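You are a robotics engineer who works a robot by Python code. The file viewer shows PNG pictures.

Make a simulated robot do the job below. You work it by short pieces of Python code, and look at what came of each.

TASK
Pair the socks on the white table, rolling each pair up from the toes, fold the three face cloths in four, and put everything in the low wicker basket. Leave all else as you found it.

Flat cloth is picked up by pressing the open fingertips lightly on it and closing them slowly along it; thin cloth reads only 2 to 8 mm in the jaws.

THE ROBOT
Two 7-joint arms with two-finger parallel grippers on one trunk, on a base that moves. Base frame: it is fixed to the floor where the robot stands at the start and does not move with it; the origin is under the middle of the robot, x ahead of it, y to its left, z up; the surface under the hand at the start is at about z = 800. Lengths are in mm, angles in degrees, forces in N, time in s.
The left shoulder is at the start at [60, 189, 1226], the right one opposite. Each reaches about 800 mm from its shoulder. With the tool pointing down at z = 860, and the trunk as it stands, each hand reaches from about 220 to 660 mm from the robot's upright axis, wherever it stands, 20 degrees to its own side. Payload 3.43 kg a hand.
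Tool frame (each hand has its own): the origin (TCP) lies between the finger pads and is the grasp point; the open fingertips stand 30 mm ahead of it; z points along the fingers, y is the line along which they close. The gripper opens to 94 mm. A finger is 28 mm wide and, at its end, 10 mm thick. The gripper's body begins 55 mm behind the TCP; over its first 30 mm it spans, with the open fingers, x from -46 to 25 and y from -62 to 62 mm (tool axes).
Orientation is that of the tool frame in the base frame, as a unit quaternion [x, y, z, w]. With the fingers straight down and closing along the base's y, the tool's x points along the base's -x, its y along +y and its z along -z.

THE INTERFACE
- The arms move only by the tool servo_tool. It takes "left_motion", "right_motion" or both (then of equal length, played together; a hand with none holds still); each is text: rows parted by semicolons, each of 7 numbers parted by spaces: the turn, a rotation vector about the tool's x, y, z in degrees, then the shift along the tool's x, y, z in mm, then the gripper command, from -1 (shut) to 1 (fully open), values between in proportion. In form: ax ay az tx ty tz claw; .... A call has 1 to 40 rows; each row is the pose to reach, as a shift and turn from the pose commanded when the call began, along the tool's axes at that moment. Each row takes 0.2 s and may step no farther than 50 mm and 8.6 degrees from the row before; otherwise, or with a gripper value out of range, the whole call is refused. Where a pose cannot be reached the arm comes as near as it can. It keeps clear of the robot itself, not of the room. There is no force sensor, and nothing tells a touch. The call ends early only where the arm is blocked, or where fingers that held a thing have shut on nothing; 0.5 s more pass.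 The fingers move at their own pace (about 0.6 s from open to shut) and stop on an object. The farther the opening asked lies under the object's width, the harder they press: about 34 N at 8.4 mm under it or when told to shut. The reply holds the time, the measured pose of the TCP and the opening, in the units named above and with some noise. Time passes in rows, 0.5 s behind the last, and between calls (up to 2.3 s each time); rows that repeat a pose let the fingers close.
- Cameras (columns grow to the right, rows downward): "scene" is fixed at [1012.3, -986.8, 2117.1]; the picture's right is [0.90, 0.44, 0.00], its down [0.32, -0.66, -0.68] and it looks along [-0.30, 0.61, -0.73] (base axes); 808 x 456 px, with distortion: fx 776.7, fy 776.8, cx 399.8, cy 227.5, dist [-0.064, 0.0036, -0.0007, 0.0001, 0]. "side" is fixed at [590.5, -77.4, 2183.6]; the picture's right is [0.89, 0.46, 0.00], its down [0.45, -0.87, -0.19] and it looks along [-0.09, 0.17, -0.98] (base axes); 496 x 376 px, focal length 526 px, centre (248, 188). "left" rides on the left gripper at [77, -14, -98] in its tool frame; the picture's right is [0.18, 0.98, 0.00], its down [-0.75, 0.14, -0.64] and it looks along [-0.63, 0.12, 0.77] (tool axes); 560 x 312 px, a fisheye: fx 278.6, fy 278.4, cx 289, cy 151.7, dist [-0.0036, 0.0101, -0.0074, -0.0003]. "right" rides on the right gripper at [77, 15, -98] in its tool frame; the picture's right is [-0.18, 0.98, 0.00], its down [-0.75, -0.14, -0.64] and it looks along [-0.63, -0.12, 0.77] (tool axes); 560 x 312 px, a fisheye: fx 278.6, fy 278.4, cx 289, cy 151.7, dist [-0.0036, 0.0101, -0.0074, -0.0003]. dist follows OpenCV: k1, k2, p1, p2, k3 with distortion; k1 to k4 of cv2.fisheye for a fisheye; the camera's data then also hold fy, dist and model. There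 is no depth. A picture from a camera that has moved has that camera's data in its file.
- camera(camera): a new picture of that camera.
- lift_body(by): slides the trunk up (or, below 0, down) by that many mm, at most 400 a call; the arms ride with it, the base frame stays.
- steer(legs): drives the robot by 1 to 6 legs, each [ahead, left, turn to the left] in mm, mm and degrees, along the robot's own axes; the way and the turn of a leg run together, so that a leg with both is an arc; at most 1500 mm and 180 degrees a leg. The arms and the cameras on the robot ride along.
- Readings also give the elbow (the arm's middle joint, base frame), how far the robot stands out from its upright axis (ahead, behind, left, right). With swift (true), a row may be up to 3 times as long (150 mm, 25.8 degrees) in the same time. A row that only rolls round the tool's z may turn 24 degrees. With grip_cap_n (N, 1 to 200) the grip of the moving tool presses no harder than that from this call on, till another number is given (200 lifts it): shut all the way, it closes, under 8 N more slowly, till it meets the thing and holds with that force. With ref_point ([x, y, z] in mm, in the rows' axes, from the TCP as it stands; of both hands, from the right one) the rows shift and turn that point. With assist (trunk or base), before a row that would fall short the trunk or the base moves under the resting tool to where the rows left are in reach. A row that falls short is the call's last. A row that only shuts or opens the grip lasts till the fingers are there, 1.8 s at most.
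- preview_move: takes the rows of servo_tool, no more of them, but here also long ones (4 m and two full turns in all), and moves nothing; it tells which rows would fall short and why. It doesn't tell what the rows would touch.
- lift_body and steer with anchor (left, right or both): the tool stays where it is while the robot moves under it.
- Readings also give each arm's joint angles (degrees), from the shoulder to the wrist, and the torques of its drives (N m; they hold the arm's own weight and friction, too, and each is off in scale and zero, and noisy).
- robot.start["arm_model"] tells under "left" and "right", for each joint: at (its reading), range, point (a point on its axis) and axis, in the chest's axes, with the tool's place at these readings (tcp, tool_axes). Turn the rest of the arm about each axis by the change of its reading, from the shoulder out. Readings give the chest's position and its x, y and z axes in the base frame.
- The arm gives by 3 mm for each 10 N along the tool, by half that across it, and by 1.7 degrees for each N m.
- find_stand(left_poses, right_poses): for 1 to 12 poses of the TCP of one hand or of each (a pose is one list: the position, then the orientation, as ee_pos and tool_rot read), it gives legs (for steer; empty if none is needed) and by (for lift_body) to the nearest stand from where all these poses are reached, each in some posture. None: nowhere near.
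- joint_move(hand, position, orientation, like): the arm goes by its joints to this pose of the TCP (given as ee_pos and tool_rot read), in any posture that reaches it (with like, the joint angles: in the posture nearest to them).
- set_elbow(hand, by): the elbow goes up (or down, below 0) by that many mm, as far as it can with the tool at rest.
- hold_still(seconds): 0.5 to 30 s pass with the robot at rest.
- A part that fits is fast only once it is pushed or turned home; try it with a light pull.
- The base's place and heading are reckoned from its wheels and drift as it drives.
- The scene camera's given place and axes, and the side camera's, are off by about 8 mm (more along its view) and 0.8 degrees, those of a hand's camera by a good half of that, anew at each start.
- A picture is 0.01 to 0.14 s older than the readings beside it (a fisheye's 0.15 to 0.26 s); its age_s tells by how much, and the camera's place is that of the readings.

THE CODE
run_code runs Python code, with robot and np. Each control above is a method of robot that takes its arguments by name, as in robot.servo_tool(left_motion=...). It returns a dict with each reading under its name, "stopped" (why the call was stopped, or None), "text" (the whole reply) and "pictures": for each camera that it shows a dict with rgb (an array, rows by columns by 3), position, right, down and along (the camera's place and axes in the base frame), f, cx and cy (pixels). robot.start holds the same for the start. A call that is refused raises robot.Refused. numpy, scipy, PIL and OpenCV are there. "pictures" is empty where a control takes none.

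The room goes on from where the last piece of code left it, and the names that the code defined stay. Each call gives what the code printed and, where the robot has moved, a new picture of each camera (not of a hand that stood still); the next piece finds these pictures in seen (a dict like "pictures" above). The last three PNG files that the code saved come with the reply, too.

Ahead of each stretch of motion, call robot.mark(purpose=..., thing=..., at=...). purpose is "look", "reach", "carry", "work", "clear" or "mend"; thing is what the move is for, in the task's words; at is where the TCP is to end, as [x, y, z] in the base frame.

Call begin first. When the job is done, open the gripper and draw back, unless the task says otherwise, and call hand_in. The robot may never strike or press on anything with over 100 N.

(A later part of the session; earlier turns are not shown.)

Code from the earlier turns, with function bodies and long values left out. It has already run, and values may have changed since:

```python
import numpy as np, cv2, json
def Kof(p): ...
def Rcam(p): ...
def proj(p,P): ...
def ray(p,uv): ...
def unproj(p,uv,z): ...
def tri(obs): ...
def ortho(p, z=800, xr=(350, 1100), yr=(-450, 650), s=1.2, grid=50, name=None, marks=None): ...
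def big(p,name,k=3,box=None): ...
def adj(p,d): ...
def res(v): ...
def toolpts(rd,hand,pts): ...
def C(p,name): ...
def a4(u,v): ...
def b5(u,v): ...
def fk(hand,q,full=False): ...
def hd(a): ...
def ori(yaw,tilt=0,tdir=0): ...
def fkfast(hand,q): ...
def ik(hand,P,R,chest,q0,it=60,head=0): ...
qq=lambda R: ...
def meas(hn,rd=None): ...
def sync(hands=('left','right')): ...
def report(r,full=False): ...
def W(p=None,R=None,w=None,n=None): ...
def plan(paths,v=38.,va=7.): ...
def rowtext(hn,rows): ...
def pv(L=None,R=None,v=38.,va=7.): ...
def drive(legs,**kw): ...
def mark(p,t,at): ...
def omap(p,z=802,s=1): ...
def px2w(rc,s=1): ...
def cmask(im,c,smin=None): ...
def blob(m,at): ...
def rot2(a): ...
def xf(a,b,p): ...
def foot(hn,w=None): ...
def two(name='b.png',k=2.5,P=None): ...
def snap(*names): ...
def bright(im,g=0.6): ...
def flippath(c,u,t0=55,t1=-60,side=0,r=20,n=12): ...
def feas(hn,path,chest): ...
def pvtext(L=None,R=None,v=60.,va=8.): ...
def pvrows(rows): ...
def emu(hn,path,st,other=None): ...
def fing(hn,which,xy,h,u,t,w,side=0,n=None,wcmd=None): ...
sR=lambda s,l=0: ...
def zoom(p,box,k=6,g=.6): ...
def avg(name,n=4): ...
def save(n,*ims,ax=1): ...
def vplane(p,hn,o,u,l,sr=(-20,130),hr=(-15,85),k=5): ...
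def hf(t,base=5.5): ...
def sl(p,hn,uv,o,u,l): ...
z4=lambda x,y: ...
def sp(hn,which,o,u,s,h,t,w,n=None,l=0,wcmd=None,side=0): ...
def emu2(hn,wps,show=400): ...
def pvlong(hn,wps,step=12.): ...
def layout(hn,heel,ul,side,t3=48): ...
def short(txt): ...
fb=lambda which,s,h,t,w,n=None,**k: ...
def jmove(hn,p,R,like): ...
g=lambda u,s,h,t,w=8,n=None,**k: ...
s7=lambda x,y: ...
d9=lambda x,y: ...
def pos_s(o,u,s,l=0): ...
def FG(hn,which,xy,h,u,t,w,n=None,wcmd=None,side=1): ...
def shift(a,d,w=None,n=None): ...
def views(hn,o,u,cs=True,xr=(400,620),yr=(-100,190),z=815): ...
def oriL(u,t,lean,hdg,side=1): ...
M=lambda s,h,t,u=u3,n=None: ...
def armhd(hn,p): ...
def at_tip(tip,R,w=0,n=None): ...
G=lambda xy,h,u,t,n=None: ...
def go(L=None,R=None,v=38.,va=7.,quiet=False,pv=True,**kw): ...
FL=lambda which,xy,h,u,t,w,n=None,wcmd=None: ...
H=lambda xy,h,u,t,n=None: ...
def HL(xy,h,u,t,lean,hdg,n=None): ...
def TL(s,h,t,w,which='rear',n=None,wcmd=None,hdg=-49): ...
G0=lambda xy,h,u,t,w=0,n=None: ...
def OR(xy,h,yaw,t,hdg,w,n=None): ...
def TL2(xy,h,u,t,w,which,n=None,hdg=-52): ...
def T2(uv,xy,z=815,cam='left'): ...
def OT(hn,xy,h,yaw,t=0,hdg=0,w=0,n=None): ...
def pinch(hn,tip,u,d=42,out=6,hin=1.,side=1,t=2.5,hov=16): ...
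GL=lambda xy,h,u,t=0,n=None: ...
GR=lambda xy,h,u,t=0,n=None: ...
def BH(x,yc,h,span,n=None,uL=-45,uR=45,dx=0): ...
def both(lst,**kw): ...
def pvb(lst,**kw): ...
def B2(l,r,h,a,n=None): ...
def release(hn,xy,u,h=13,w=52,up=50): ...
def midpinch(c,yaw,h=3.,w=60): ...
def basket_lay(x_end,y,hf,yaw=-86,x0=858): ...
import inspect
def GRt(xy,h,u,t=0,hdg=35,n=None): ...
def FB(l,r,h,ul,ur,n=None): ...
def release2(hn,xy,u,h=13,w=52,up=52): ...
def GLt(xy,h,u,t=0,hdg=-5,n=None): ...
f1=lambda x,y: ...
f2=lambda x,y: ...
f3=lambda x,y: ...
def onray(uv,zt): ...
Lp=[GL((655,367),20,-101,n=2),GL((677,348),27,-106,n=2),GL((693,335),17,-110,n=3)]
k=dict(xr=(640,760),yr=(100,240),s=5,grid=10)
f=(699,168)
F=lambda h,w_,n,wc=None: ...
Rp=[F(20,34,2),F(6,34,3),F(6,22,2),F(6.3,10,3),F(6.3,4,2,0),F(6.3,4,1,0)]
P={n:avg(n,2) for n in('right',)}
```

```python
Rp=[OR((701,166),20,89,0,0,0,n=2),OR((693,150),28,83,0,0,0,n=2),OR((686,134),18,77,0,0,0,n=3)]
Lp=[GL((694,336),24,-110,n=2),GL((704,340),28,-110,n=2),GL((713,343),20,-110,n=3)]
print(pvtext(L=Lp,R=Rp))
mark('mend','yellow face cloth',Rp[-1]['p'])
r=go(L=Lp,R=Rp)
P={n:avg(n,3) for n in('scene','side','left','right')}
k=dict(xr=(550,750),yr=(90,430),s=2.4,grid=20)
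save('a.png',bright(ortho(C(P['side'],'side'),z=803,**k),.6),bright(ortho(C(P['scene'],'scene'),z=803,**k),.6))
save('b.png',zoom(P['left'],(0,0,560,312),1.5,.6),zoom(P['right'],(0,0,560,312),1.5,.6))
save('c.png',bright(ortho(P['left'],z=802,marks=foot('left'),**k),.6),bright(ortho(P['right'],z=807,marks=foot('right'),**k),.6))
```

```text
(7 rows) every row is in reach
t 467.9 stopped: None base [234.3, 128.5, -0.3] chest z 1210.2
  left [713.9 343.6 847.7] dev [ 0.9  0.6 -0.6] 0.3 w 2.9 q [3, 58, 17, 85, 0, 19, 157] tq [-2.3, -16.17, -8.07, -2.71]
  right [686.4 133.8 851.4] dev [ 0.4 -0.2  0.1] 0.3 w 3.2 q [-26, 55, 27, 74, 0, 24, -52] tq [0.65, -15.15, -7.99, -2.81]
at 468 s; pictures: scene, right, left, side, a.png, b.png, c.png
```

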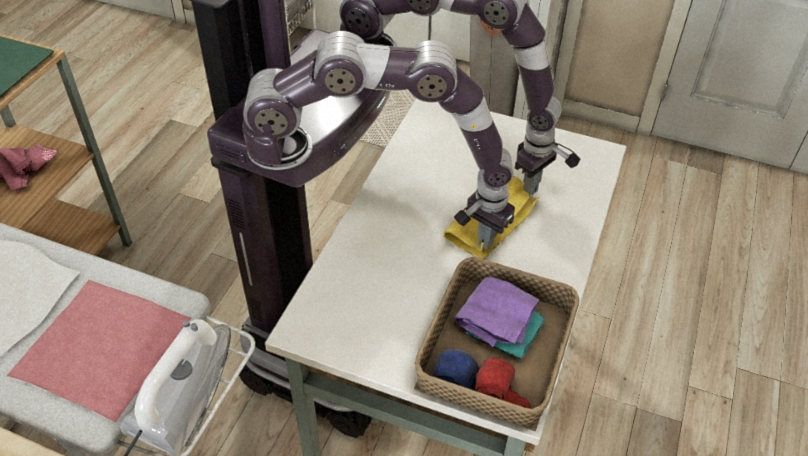

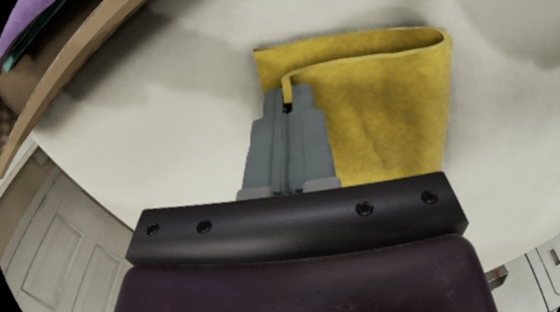

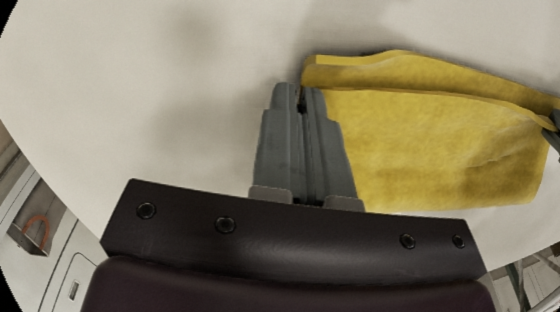

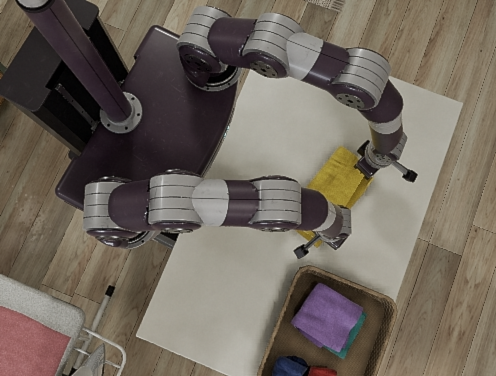

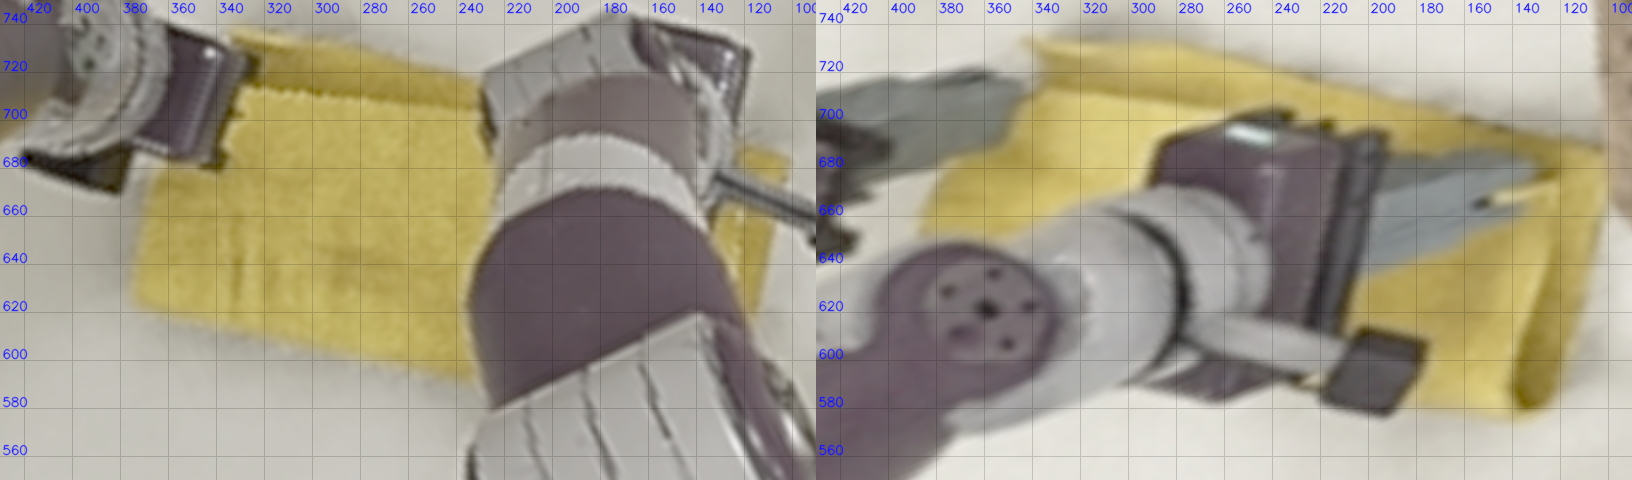

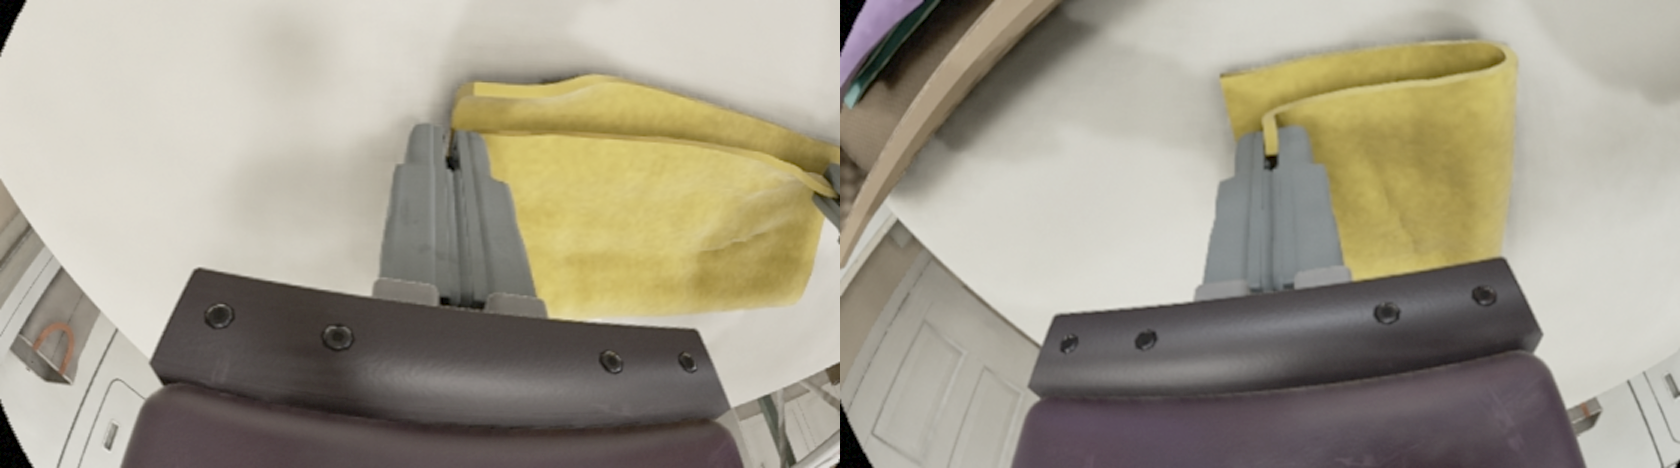

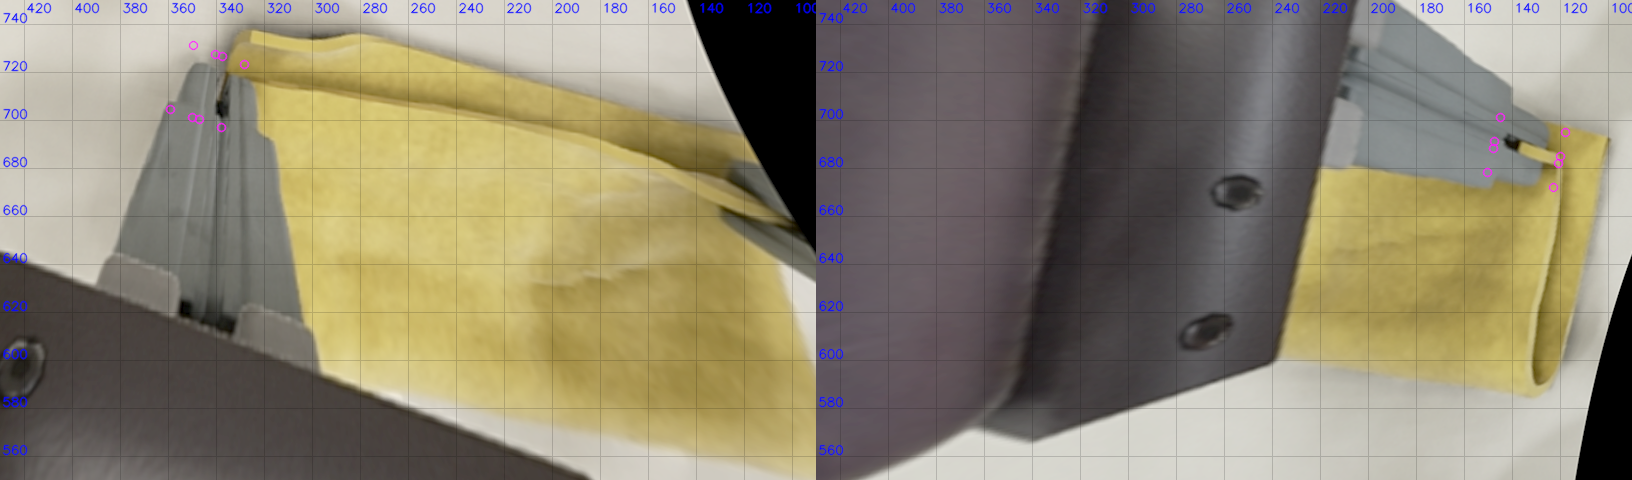

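```python
Rp=[OR((660,131),62,77,0,0,0,n=3),OR((618,134),100,77,0,0,0,n=3),OR((585,140),116,77,0,0,0,n=2)]
Lp=[GL((706,338),70,-110,n=3),GL((678,337),114,-110,n=3),GL((648,341),132,-110,n=2)]
print(pvtext(L=Lp,R=Rp))
mark('mend','yellow face cloth',Rp[-1]['p'])
r=go(L=Lp,R=Rp)
P={n:avg(n,3) for n in('scene','side','left','right')}
k=dict(xr=(550,770),yr=(70,410),s=2.4,grid=20)
save('a.png',bright(ortho(C(P['side'],'side'),z=803,**k),.6),bright(ortho(C(P['scene'],'scene'),z=803,**k),.6))
save('b.png',zoom(P['left'],(0,0,560,312),1.5,.6),zoom(P['right'],(0,0,560,312),1.5,.6))
save('c.png',bright(ortho(P['left'],z=802,marks=foot('left'),**k),.6),bright(ortho(P['right'],z=807,marks=foot('right'),**k),.6))
```

```text
(8 rows) every row is in reach
t 469.9 stopped: None base [234.3, 128.5, -0.3] chest z 1210.2
  left [648.5 341.6 959.6] dev [ 0.5  0.6 -0.7] 0.3 w 2.9 q [4, 33, 20, 108, 0, 19, 157] tq [-1.2, -13.09, -7.58, -2.01]
  right [584.8 139.9 949.6] dev [-0.2 -0.1  0.3] 0.3 w 3.2 q [-34, 27, 33, 100, 0, 19, -44] tq [0.71, -10.53, -7.23, -2.72]
at 470 s; pictures: scene, right, left, side, a.png, b.png, c.png
```

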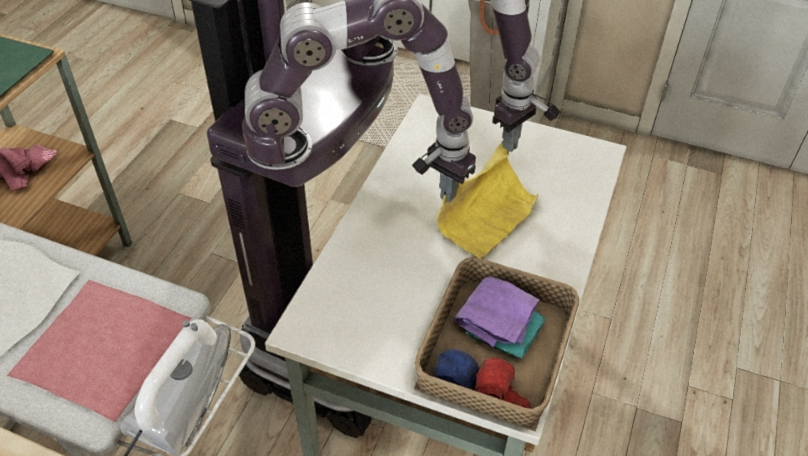

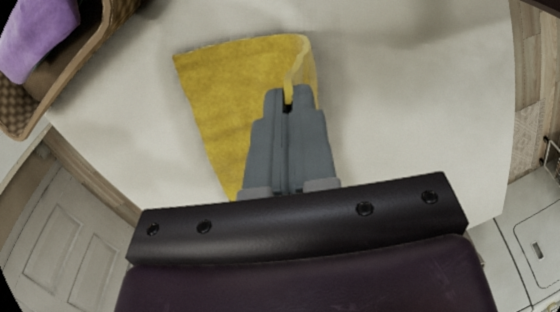

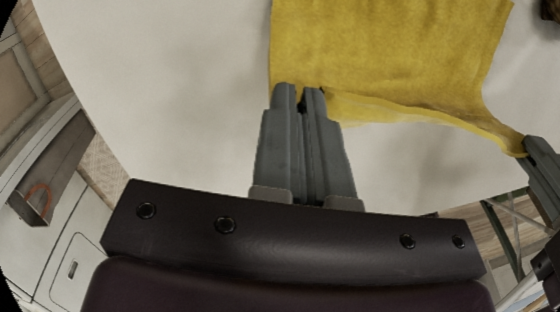

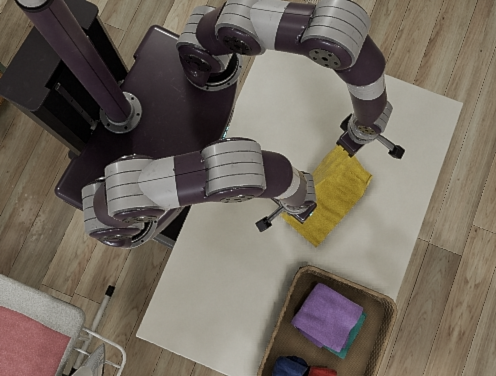

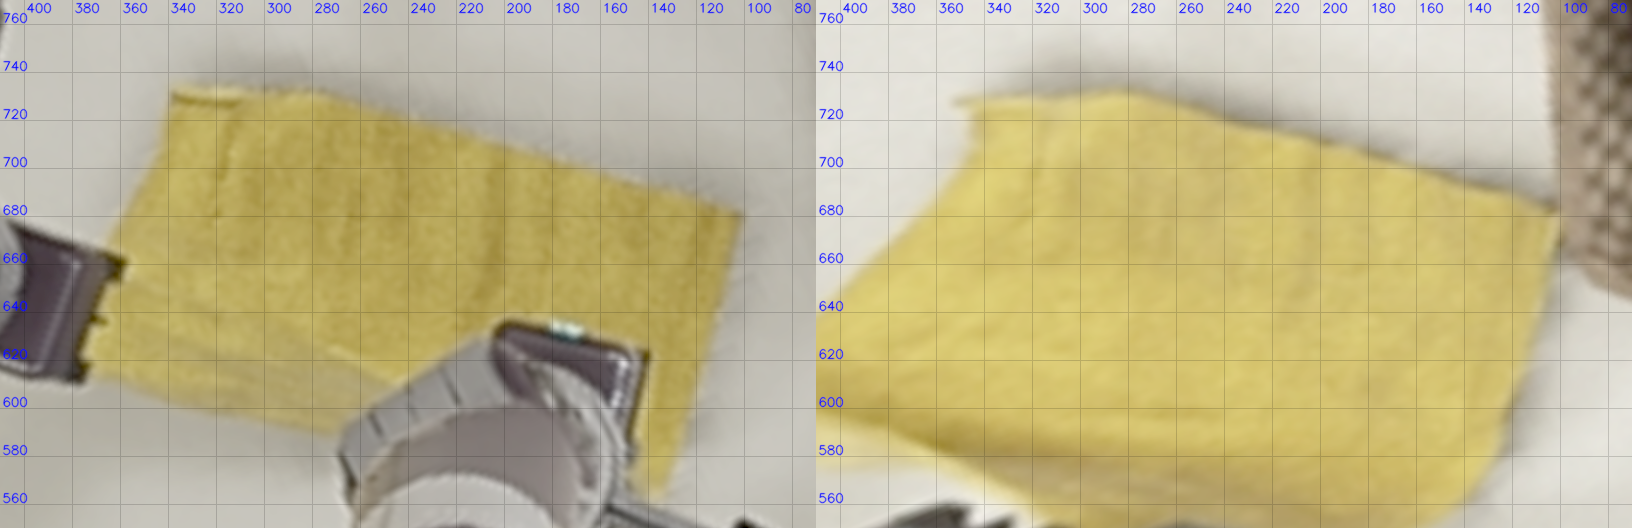

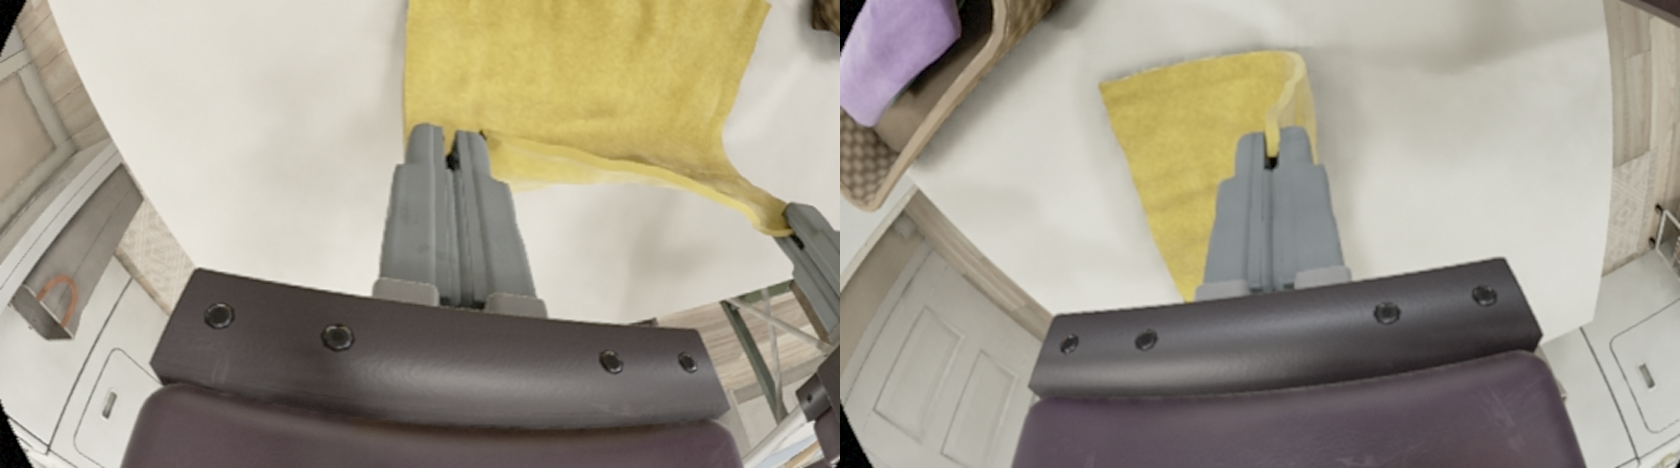

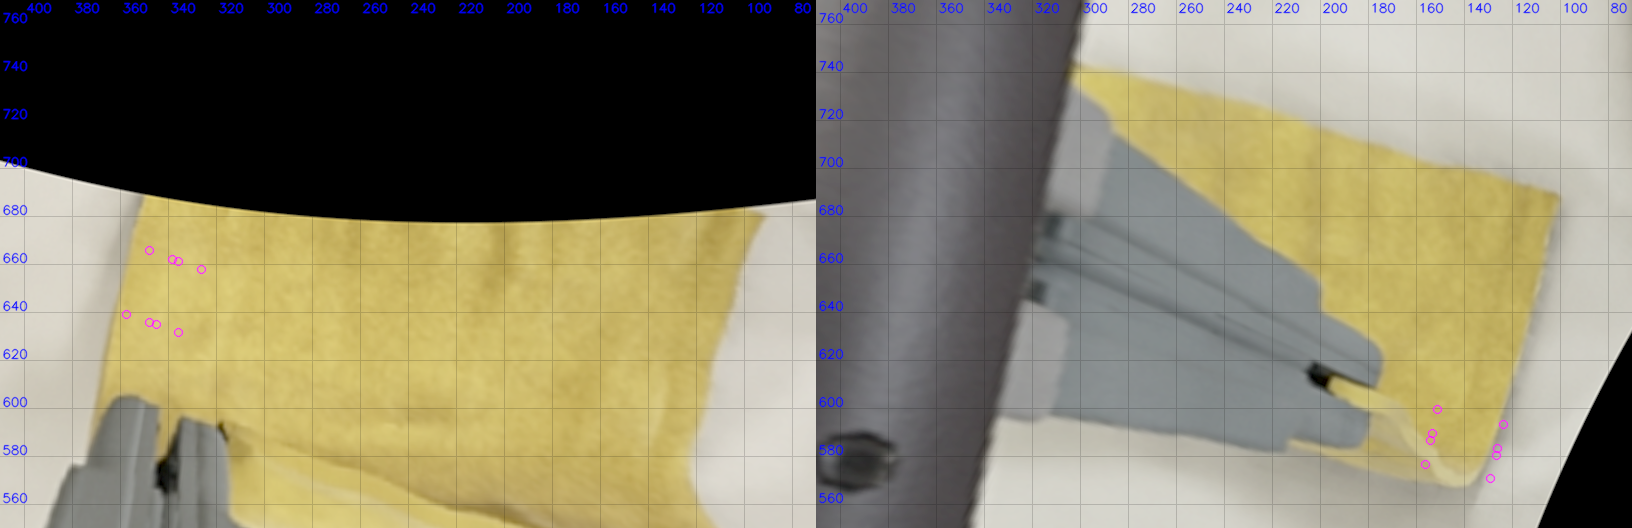

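```python
Rp=[OR((622,135),98,76,0,0,0,n=2),OR((655,127),60,75,0,0,0,n=3),OR((673,122),17,75,0,0,0,n=3)]
Lp=[GL((688,337),112,-108,n=2),GL((723,329),68,-106,n=3),GL((741,325),22,-105,n=3)]
print(pvtext(L=Lp,R=Rp))
mark('work','yellow face cloth',Rp[-1]['p'])
r=go(L=Lp,R=Rp)
P={n:avg(n,3) for n in('scene','side','left','right')}
k=dict(xr=(550,770),yr=(70,410),s=2.4,grid=20)
save('a.png',bright(ortho(C(P['side'],'side'),z=803,**k),.6),bright(ortho(C(P['scene'],'scene'),z=803,**k),.6))
save('b.png',zoom(P['left'],(0,0,560,312),1.5,.6),zoom(P['right'],(0,0,560,312),1.5,.6))
save('c.png',bright(ortho(P['left'],z=802,marks=foot('left'),**k),.6),bright(ortho(P['right'],z=807,marks=foot('right'),**k),.6))
```

```text
(8 rows) every row is in reach
t 472.5 stopped: None base [234.3, 128.5, -0.3] chest z 1210.3
  left [741.1 325.1 849.9] dev [ 0.1  0.1 -0.4] 0.3 w 2.9 q [1, 61, 16, 78, 0, 25, 165] tq [-1.55, -16.11, -8.2, -3.07]
  right [673.  122.2 850.6] dev [0.  0.2 0.3] 0.3 w 3.2 q [-26, 52, 30, 77, 0, 21, -49] tq [0.63, -13.9, -7.41, -2.89]
at 473 s; pictures: scene, right, left, side, a.png, b.png, c.png
```

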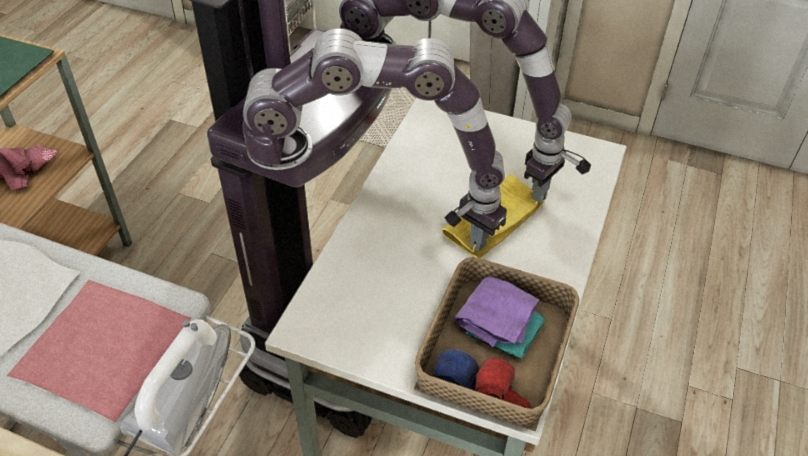

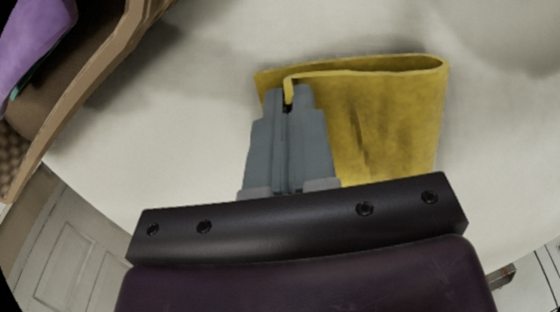

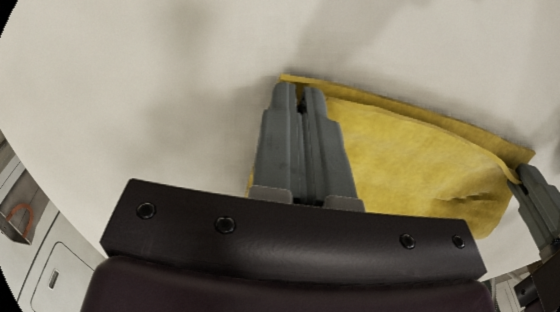

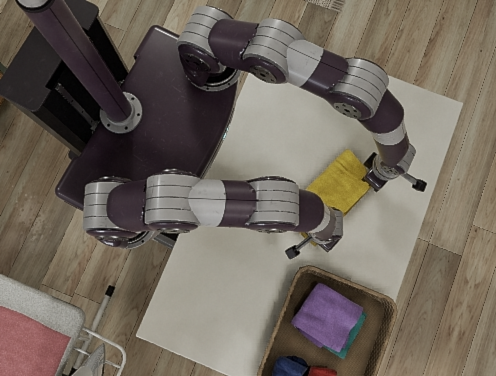

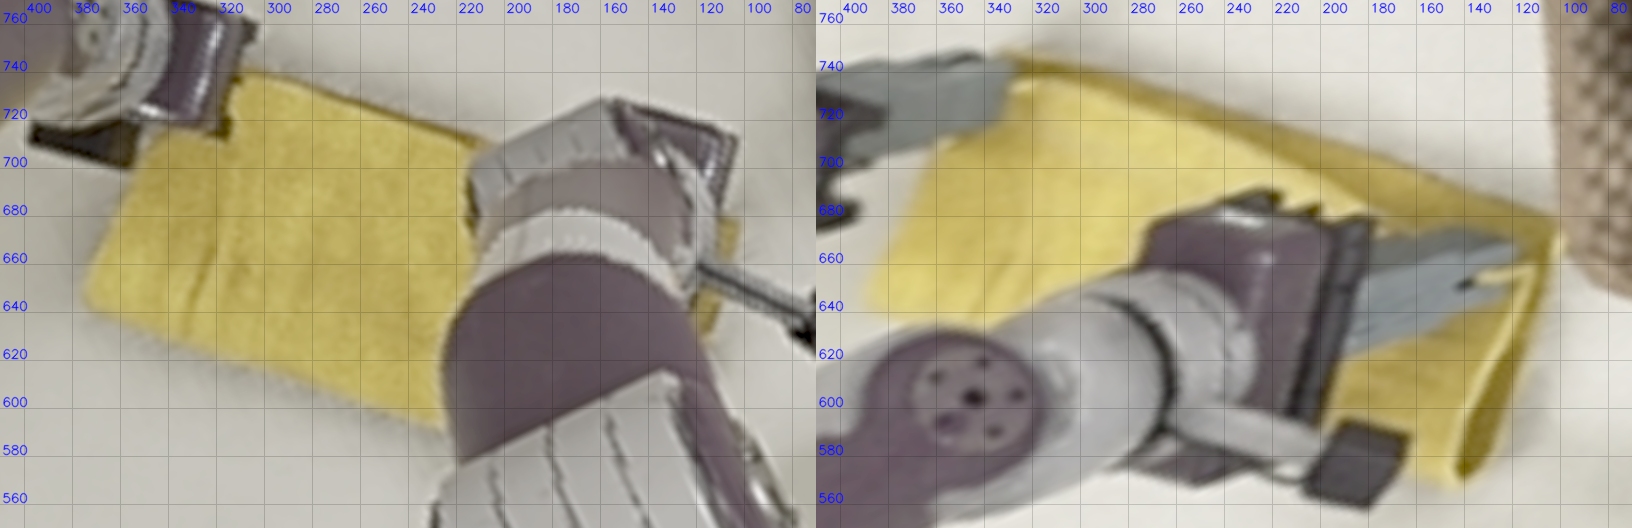

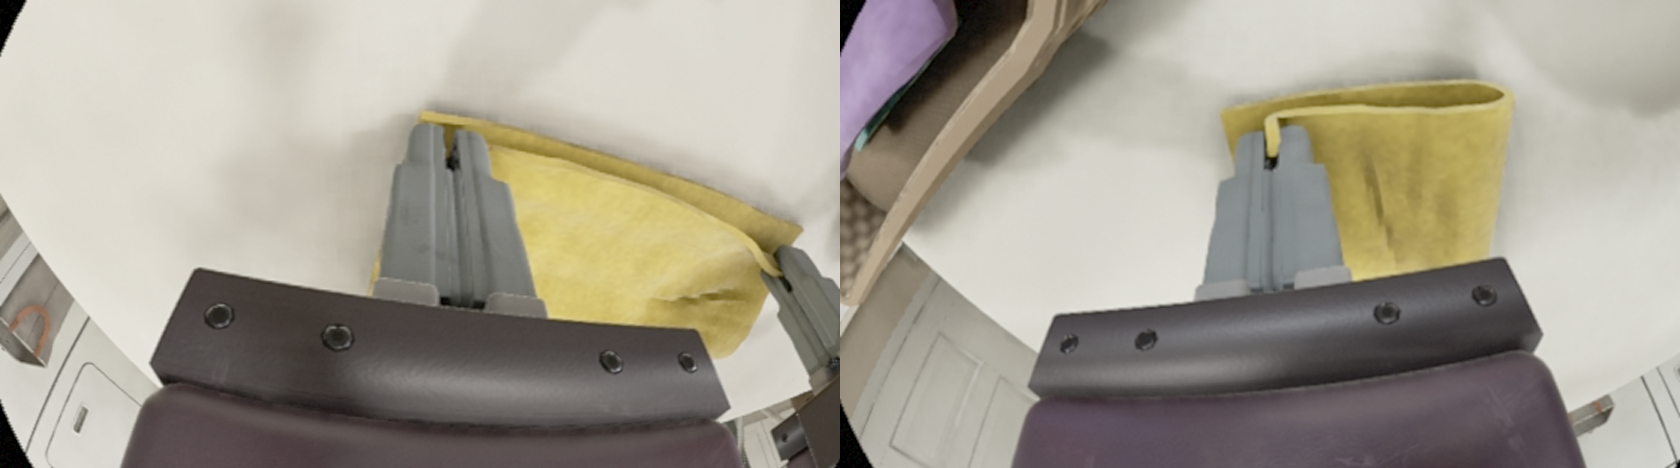

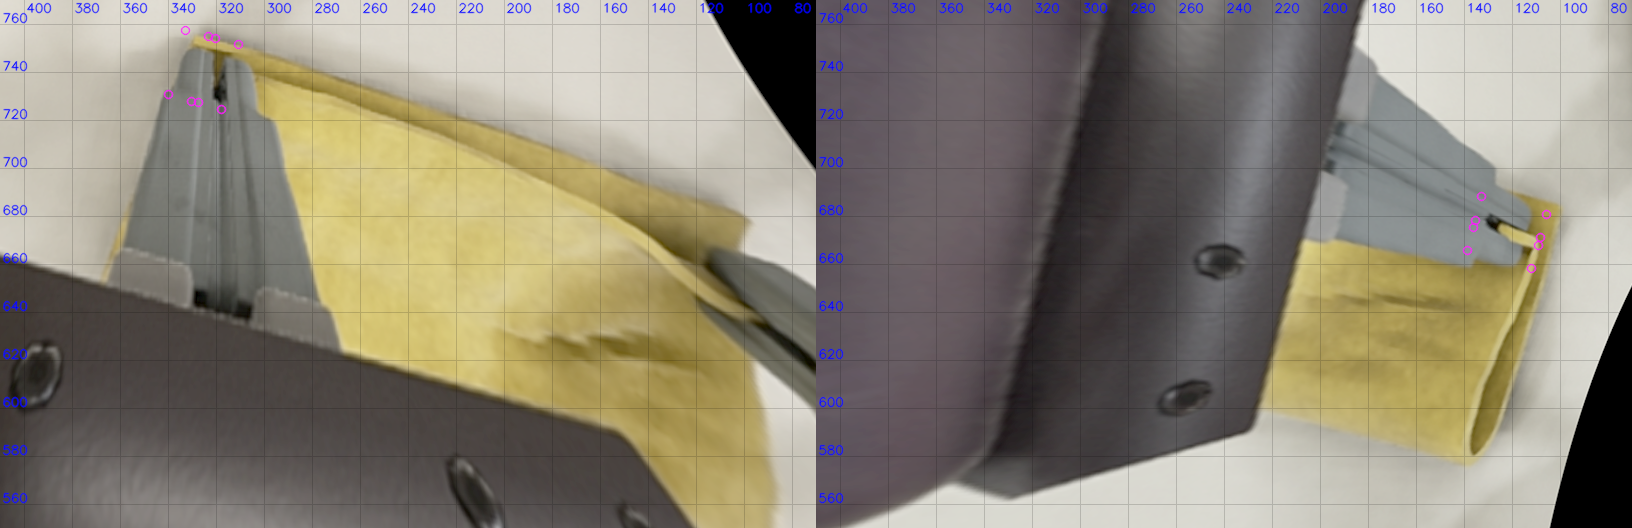

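```python
l=np.array([745,324.]); rr=np.array([670,122.])
Lp=release('left',l,-105,h=11,w=40,up=48)
f=pos_s(rr,165,2.5)
Rp=[OR(rr,12,75,0,0,0,n=2),FG('right','front',f,12,165,0,40,n=3),FG('right','front',f,50,165,0,42,n=2)]
mark('clear','yellow face cloth',Rp[-1]['p'])
r=go(L=Lp,R=Rp)
endL=np.array([704,350.]); u=-107
Lh=FL('front',pos_s(endL,u,34),50,u,2.5,42) if False else fing('left','front',pos_s(endL,u,34),52,u,2.5,42,side=0)
Lp=[OT('left',(735,345),64,105,0,0,42,n=3),OT('left',(722,342),64,45,0,0,42,n=3),dict(Lh,n=3)]
Rp=[OR((660,85),90,55,0,0,44,n=3),OR((620,20),110,25,0,0,46,n=3),OR((590,-20),110,-5,0,0,46,n=3)]
```

```text
t 474.8 stopped: None base [234.3, 128.5, -0.3] chest z 1210.3
  left [750.6 342.3 875.7] dev [ 0.8  0.4 -0.6] 0.2 w 42.9 q [3, 59, 15, 78, 0, 28, 162] tq [-1.28, -17.02, -8.09, -2.8]
  right [688.9 117.1 883.3] dev [ 1.  -0.1  0. ] 0.3 w 42.6 q [-24, 49, 28, 78, 0, 26, -51] tq [0.15, -14.87, -7.94, -3.03]
at 475 s; pictures: scene, right, left, side
```

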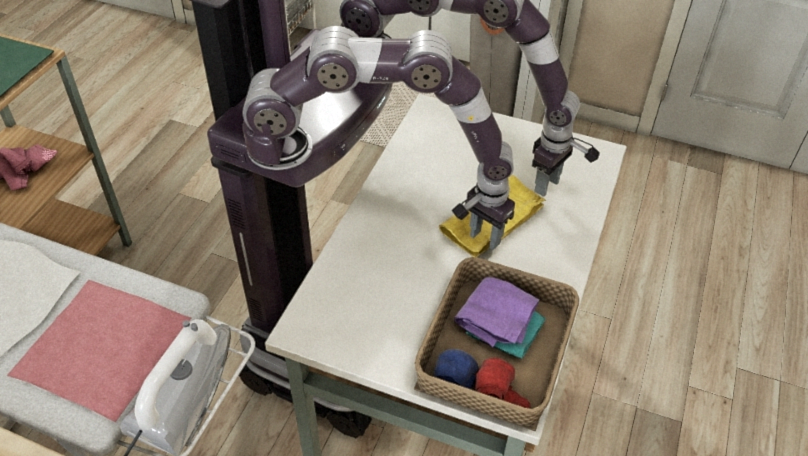

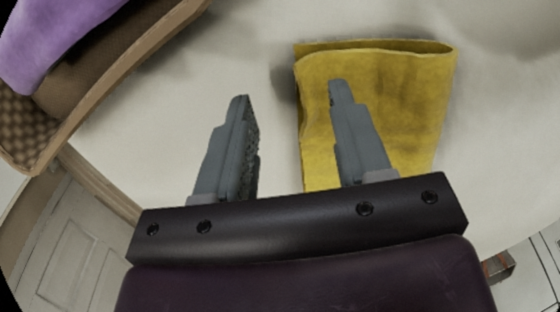

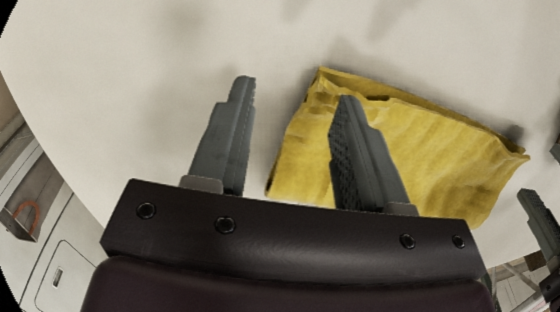

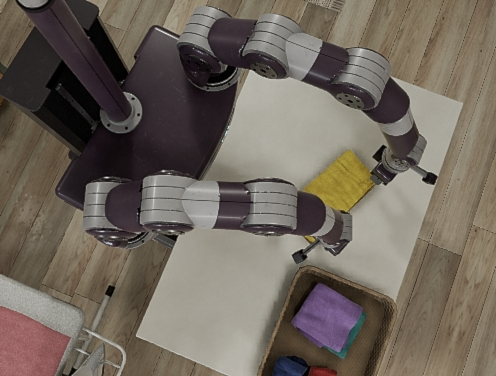

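```python
src=inspect.getsource(plan).replace("def plan(paths,v=38.,va=7.):","def plan(paths,v=38.,va=7.):\n    lim=8.2 if va<=8.5 else 23.").replace("(da>8.2)","(da>lim)")
exec(src)
Lp=[OT('left',(735,345),62,105,0,0,42,n=3),OT('left',(720,343),62,45,0,0,42,n=3),OT('left',(703,338),54,-17,0,0,42,n=3)]
Rp=[OR((665,88),88,55,0,0,44,n=3),OR((628,35),110,25,0,0,46,n=3),OR((600,0),110,-5,0,0,46,n=3)]
print(pvtext(L=Lp,R=Rp,va=22))
mark('reach','yellow face cloth',Lp[-1]['p'])
r=go(L=Lp,R=Rp,va=22)
P={n:avg(n,3) for n in('scene','side','left','right')}
k=dict(xr=(550,770),yr=(70,410),s=2.4,grid=20)
save('a.png',bright(ortho(C(P['side'],'side'),z=805,**k),.6),bright(ortho(C(P['scene'],'scene'),z=805,**k),.6))
save('b.png',zoom(P['left'],(0,0,560,312),1.5,.6),zoom(P['right'],(0,0,560,312),1.5,.6))
save('c.png',bright(ortho(P['left'],z=805,marks=foot('left'),**k),.6),bright(ortho(P['right'],z=809,marks=foot('right'),**k),.6))
```

```text
(9 rows) left hand would fall short: row 9 (row 9: joint 7 at its end (1 is at the shoulder); short by 4.0 mm and 164.0 degrees; another posture of the arm reaches the last pose; with assist the robot looks for a place from which the rows are in reach)
Traceback (most recent call last):
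  File "code188", line 7, in <module>
    r=go(L=Lp,R=Rp,va=22)
  File "code79", line 8, in go
    if 'short' in t: raise RuntimeError('not moved (from row %d): '%a+t)
                     ^^^^^^^^^^^^^^^^^^^^^^^^^^^^^^^^^^^^^^^^^^^^^^^^^^^
RuntimeError: not moved (from row 0): left hand would fall short: row 9 (row 9: joint 7 at its end (1 is at the shoulder); short by 4.0 mm and 164.0 degrees; another posture of the arm reaches the last pose; with assist the robot looks for a place from which the rows are in reach)
at 475 s; pictures: scene, side
```

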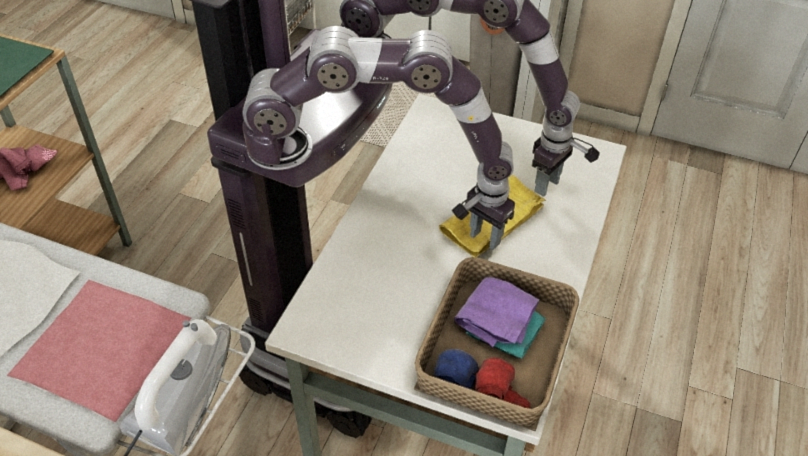

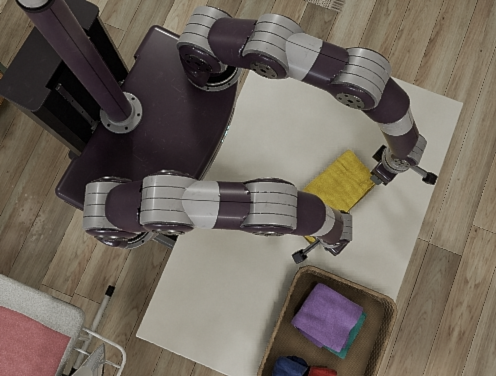

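```python
Lp=[OT('left',(735,345),62,105,0,0,42,n=3),OT('left',(720,343),62,45,0,0,42,n=3),OT('left',(703,338),54,-12,0,0,42,n=3)]
print(pvtext(L=Lp,R=Rp,va=22))
mark('reach','yellow face cloth',Lp[-1]['p'])
r=go(L=Lp,R=Rp,va=22)
P={n:avg(n,3) for n in('scene','side','left','right')}
k=dict(xr=(550,770),yr=(70,410),s=2.4,grid=20)
save('a.png',bright(ortho(C(P['side'],'side'),z=805,**k),.6),bright(ortho(C(P['scene'],'scene'),z=805,**k),.6))
save('b.png',zoom(P['left'],(0,0,560,312),1.5,.6),zoom(P['right'],(0,0,560,312),1.5,.6))
save('c.png',bright(ortho(P['left'],z=805,marks=foot('left'),**k),.6),bright(ortho(P['right'],z=809,marks=foot('right'),**k),.6))
```

```text
(9 rows) every row is in reach
Traceback (most recent call last):
  File "code189", line 4, in <module>
    r=go(L=Lp,R=Rp,va=22)
  File "code79", line 9, in go
    r=robot.servo_tool(**txt,**kw); S['rd']=r
Refused: row 1 steps farther than a row can; nothing moved
at 475 s; pictures: scene, side
```

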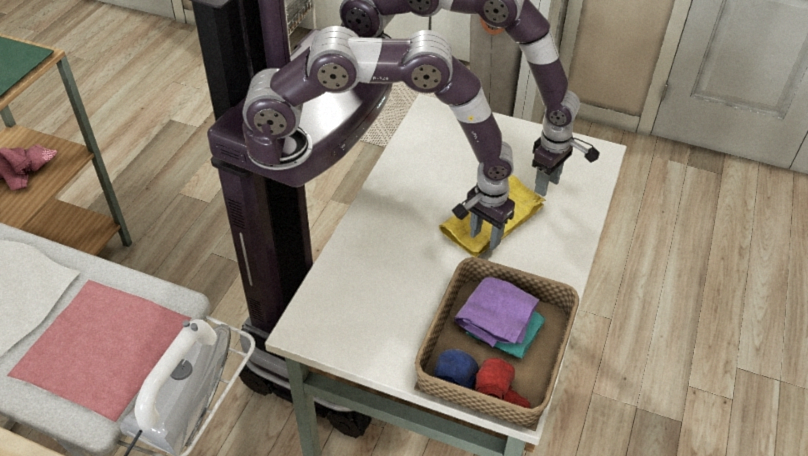

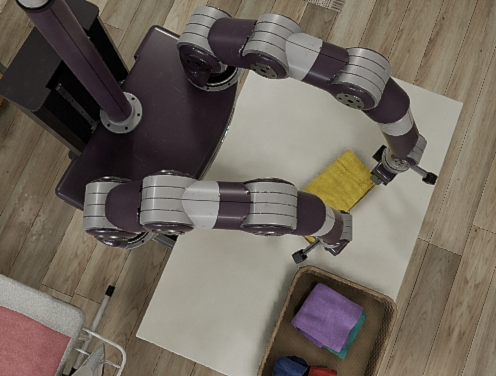

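```python
mark('reach','yellow face cloth',Lp[-1]['p'])
r=go(L=Lp,R=Rp,va=15.5,swift=True)
P={n:avg(n,3) for n in('scene','side','left','right')}
k=dict(xr=(550,770),yr=(70,410),s=2.4,grid=20)
save('a.png',bright(ortho(C(P['side'],'side'),z=805,**k),.6),bright(ortho(C(P['scene'],'scene'),z=805,**k),.6))
save('b.png',zoom(P['left'],(0,0,560,312),1.5,.6),zoom(P['right'],(0,0,560,312),1.5,.6))
save('c.png',bright(ortho(P['left'],z=805,marks=foot('left'),**k),.6),bright(ortho(P['right'],z=809,marks=foot('right'),**k),.6))
```

```text
t 477.6 stopped: None base [234.3, 128.5, -0.3] chest z 1210.3
  left [704.  338.  881.4] dev [ 1.  -0.  -0.9] 0.4 w 42.9 q [3, 50, 22, 88, 1, 20, -15] tq [-1.45, -15.17, -7.97, -2.75]
  right [600.6  -0.  943.1] dev [ 0.6 -0.  -0.2] 0.4 w 45.5 q [-11, 22, 38, 106, 0, 12, 16] tq [0.51, -10.52, -6.79, -2.29]
at 478 s; pictures: scene, right, left, side, a.png, b.png, c.png
```

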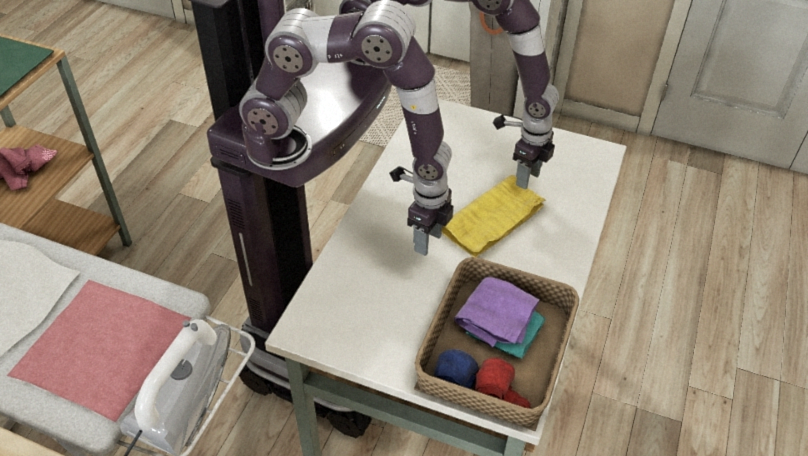

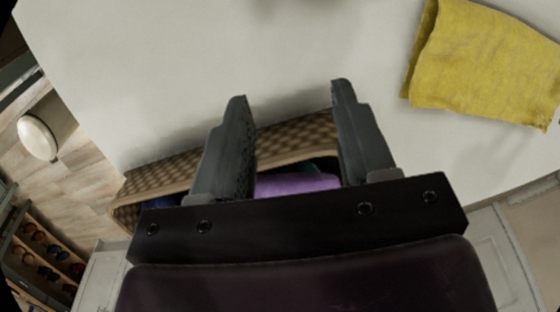

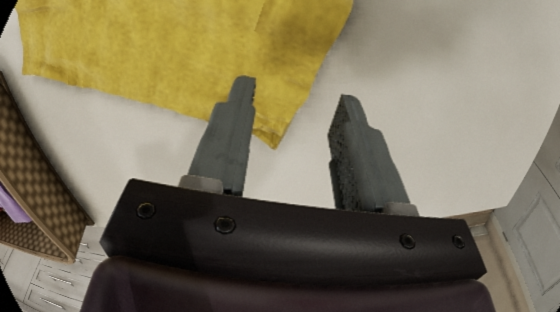

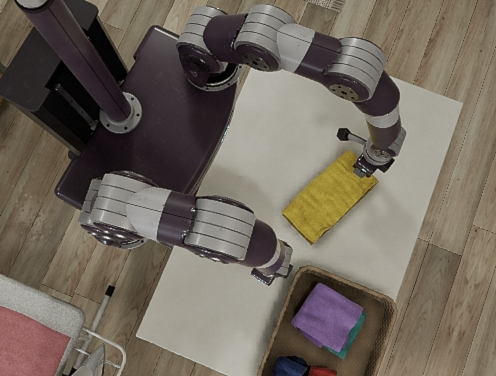

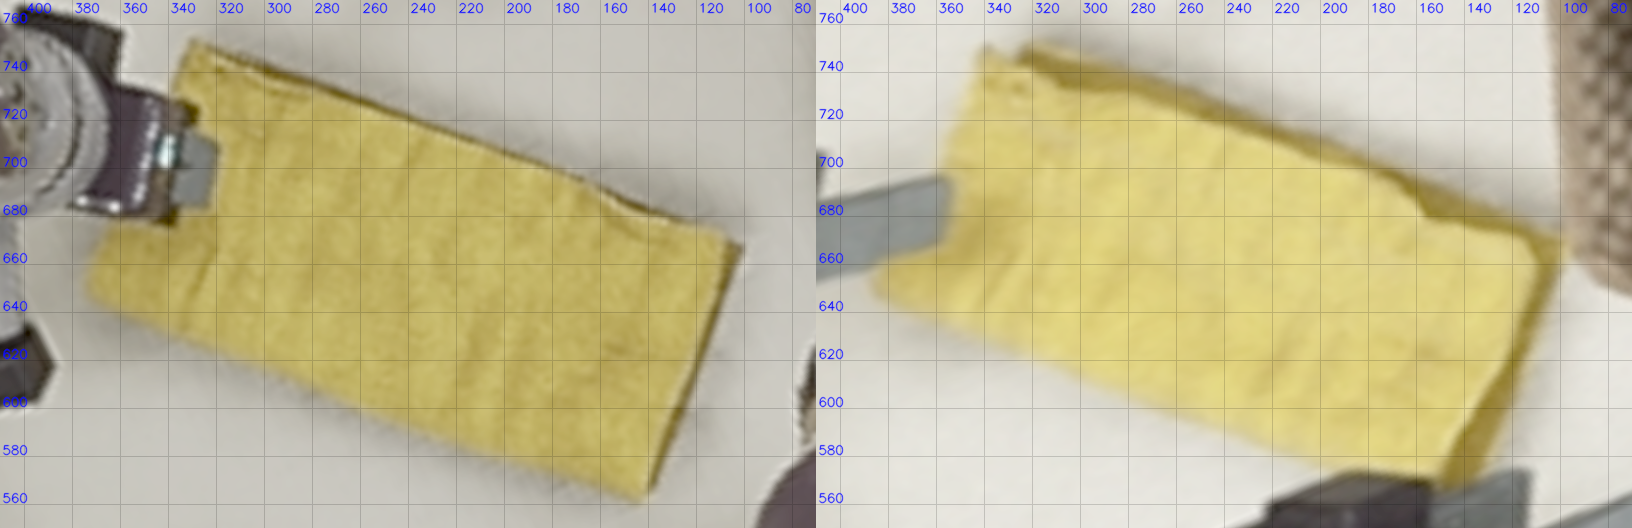

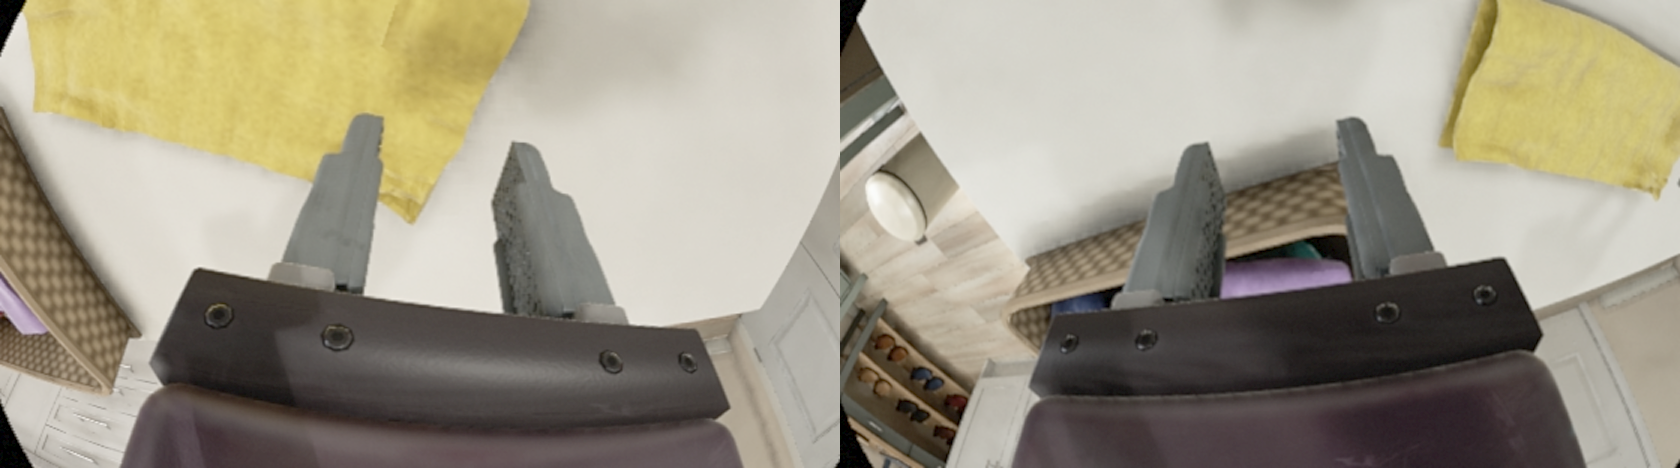

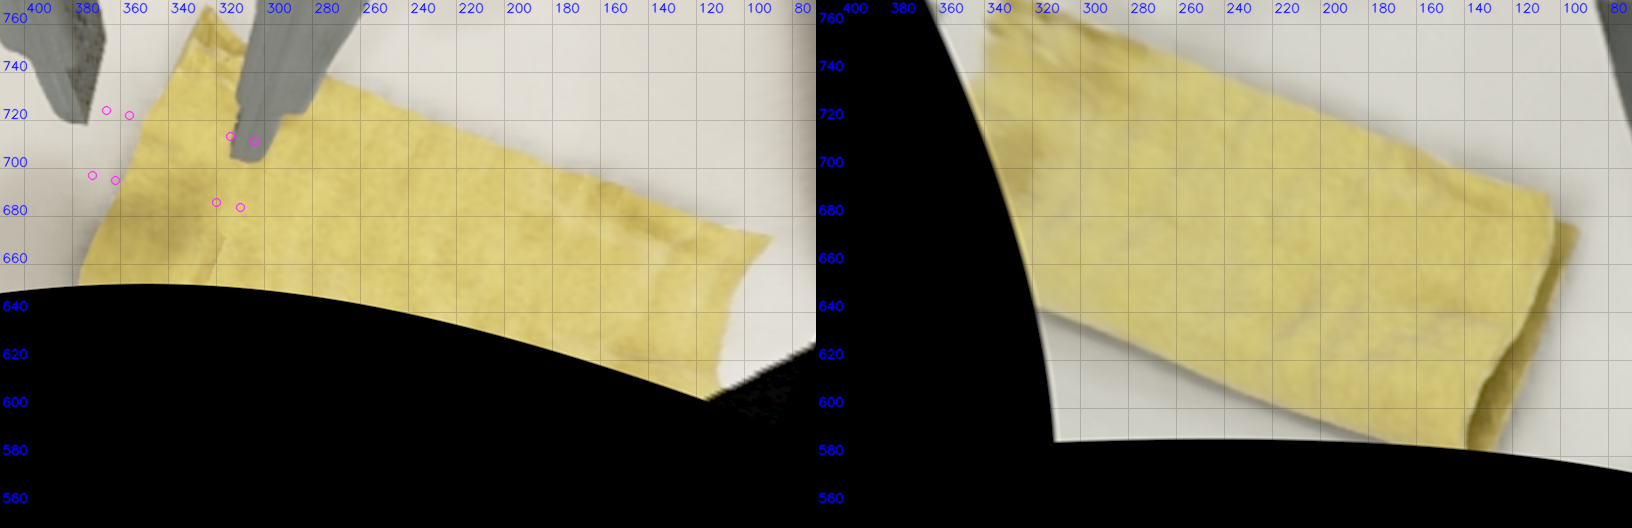

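```python
endL=np.array([710,352.]); u=-110
path=pinch('left',endL,u,d=30,out=9,hin=4.0,side=0,t=8,hov=26)
print(pvtext(L=path))
mark('reach','yellow face cloth',path[-1]['p'])
r=go(L=path,grip_cap_n=12)
P=snap('left','scene')
save('b.png',zoom(P['left'],(100,0,500,230),2.6,.6),zoom(P['scene'],(480,150,570,240),6.5,.6))
```

```text
(13 rows) every row is in reach
t 480.8 stopped: None base [234.3, 128.5, -0.3] chest z 1210.3
  left [703.5 330.3 832.7] dev [1.7 0.7 1.8] 0.4 w 15.1 q [5, 59, 23, 79, 19, 24, -43] tq [-1.51, -13.05, -5.22, -1.0]
  right [ 6.002e+02 -1.000e-01  9.435e+02] dev [ 0.2 -0.1  0.2] 0.3 w 45.5 q [-11, 22, 38, 106, 0, 13, 16] tq [0.63, -9.95, -6.83, -2.48]
at 481 s; pictures: scene, left, side, b.png
```

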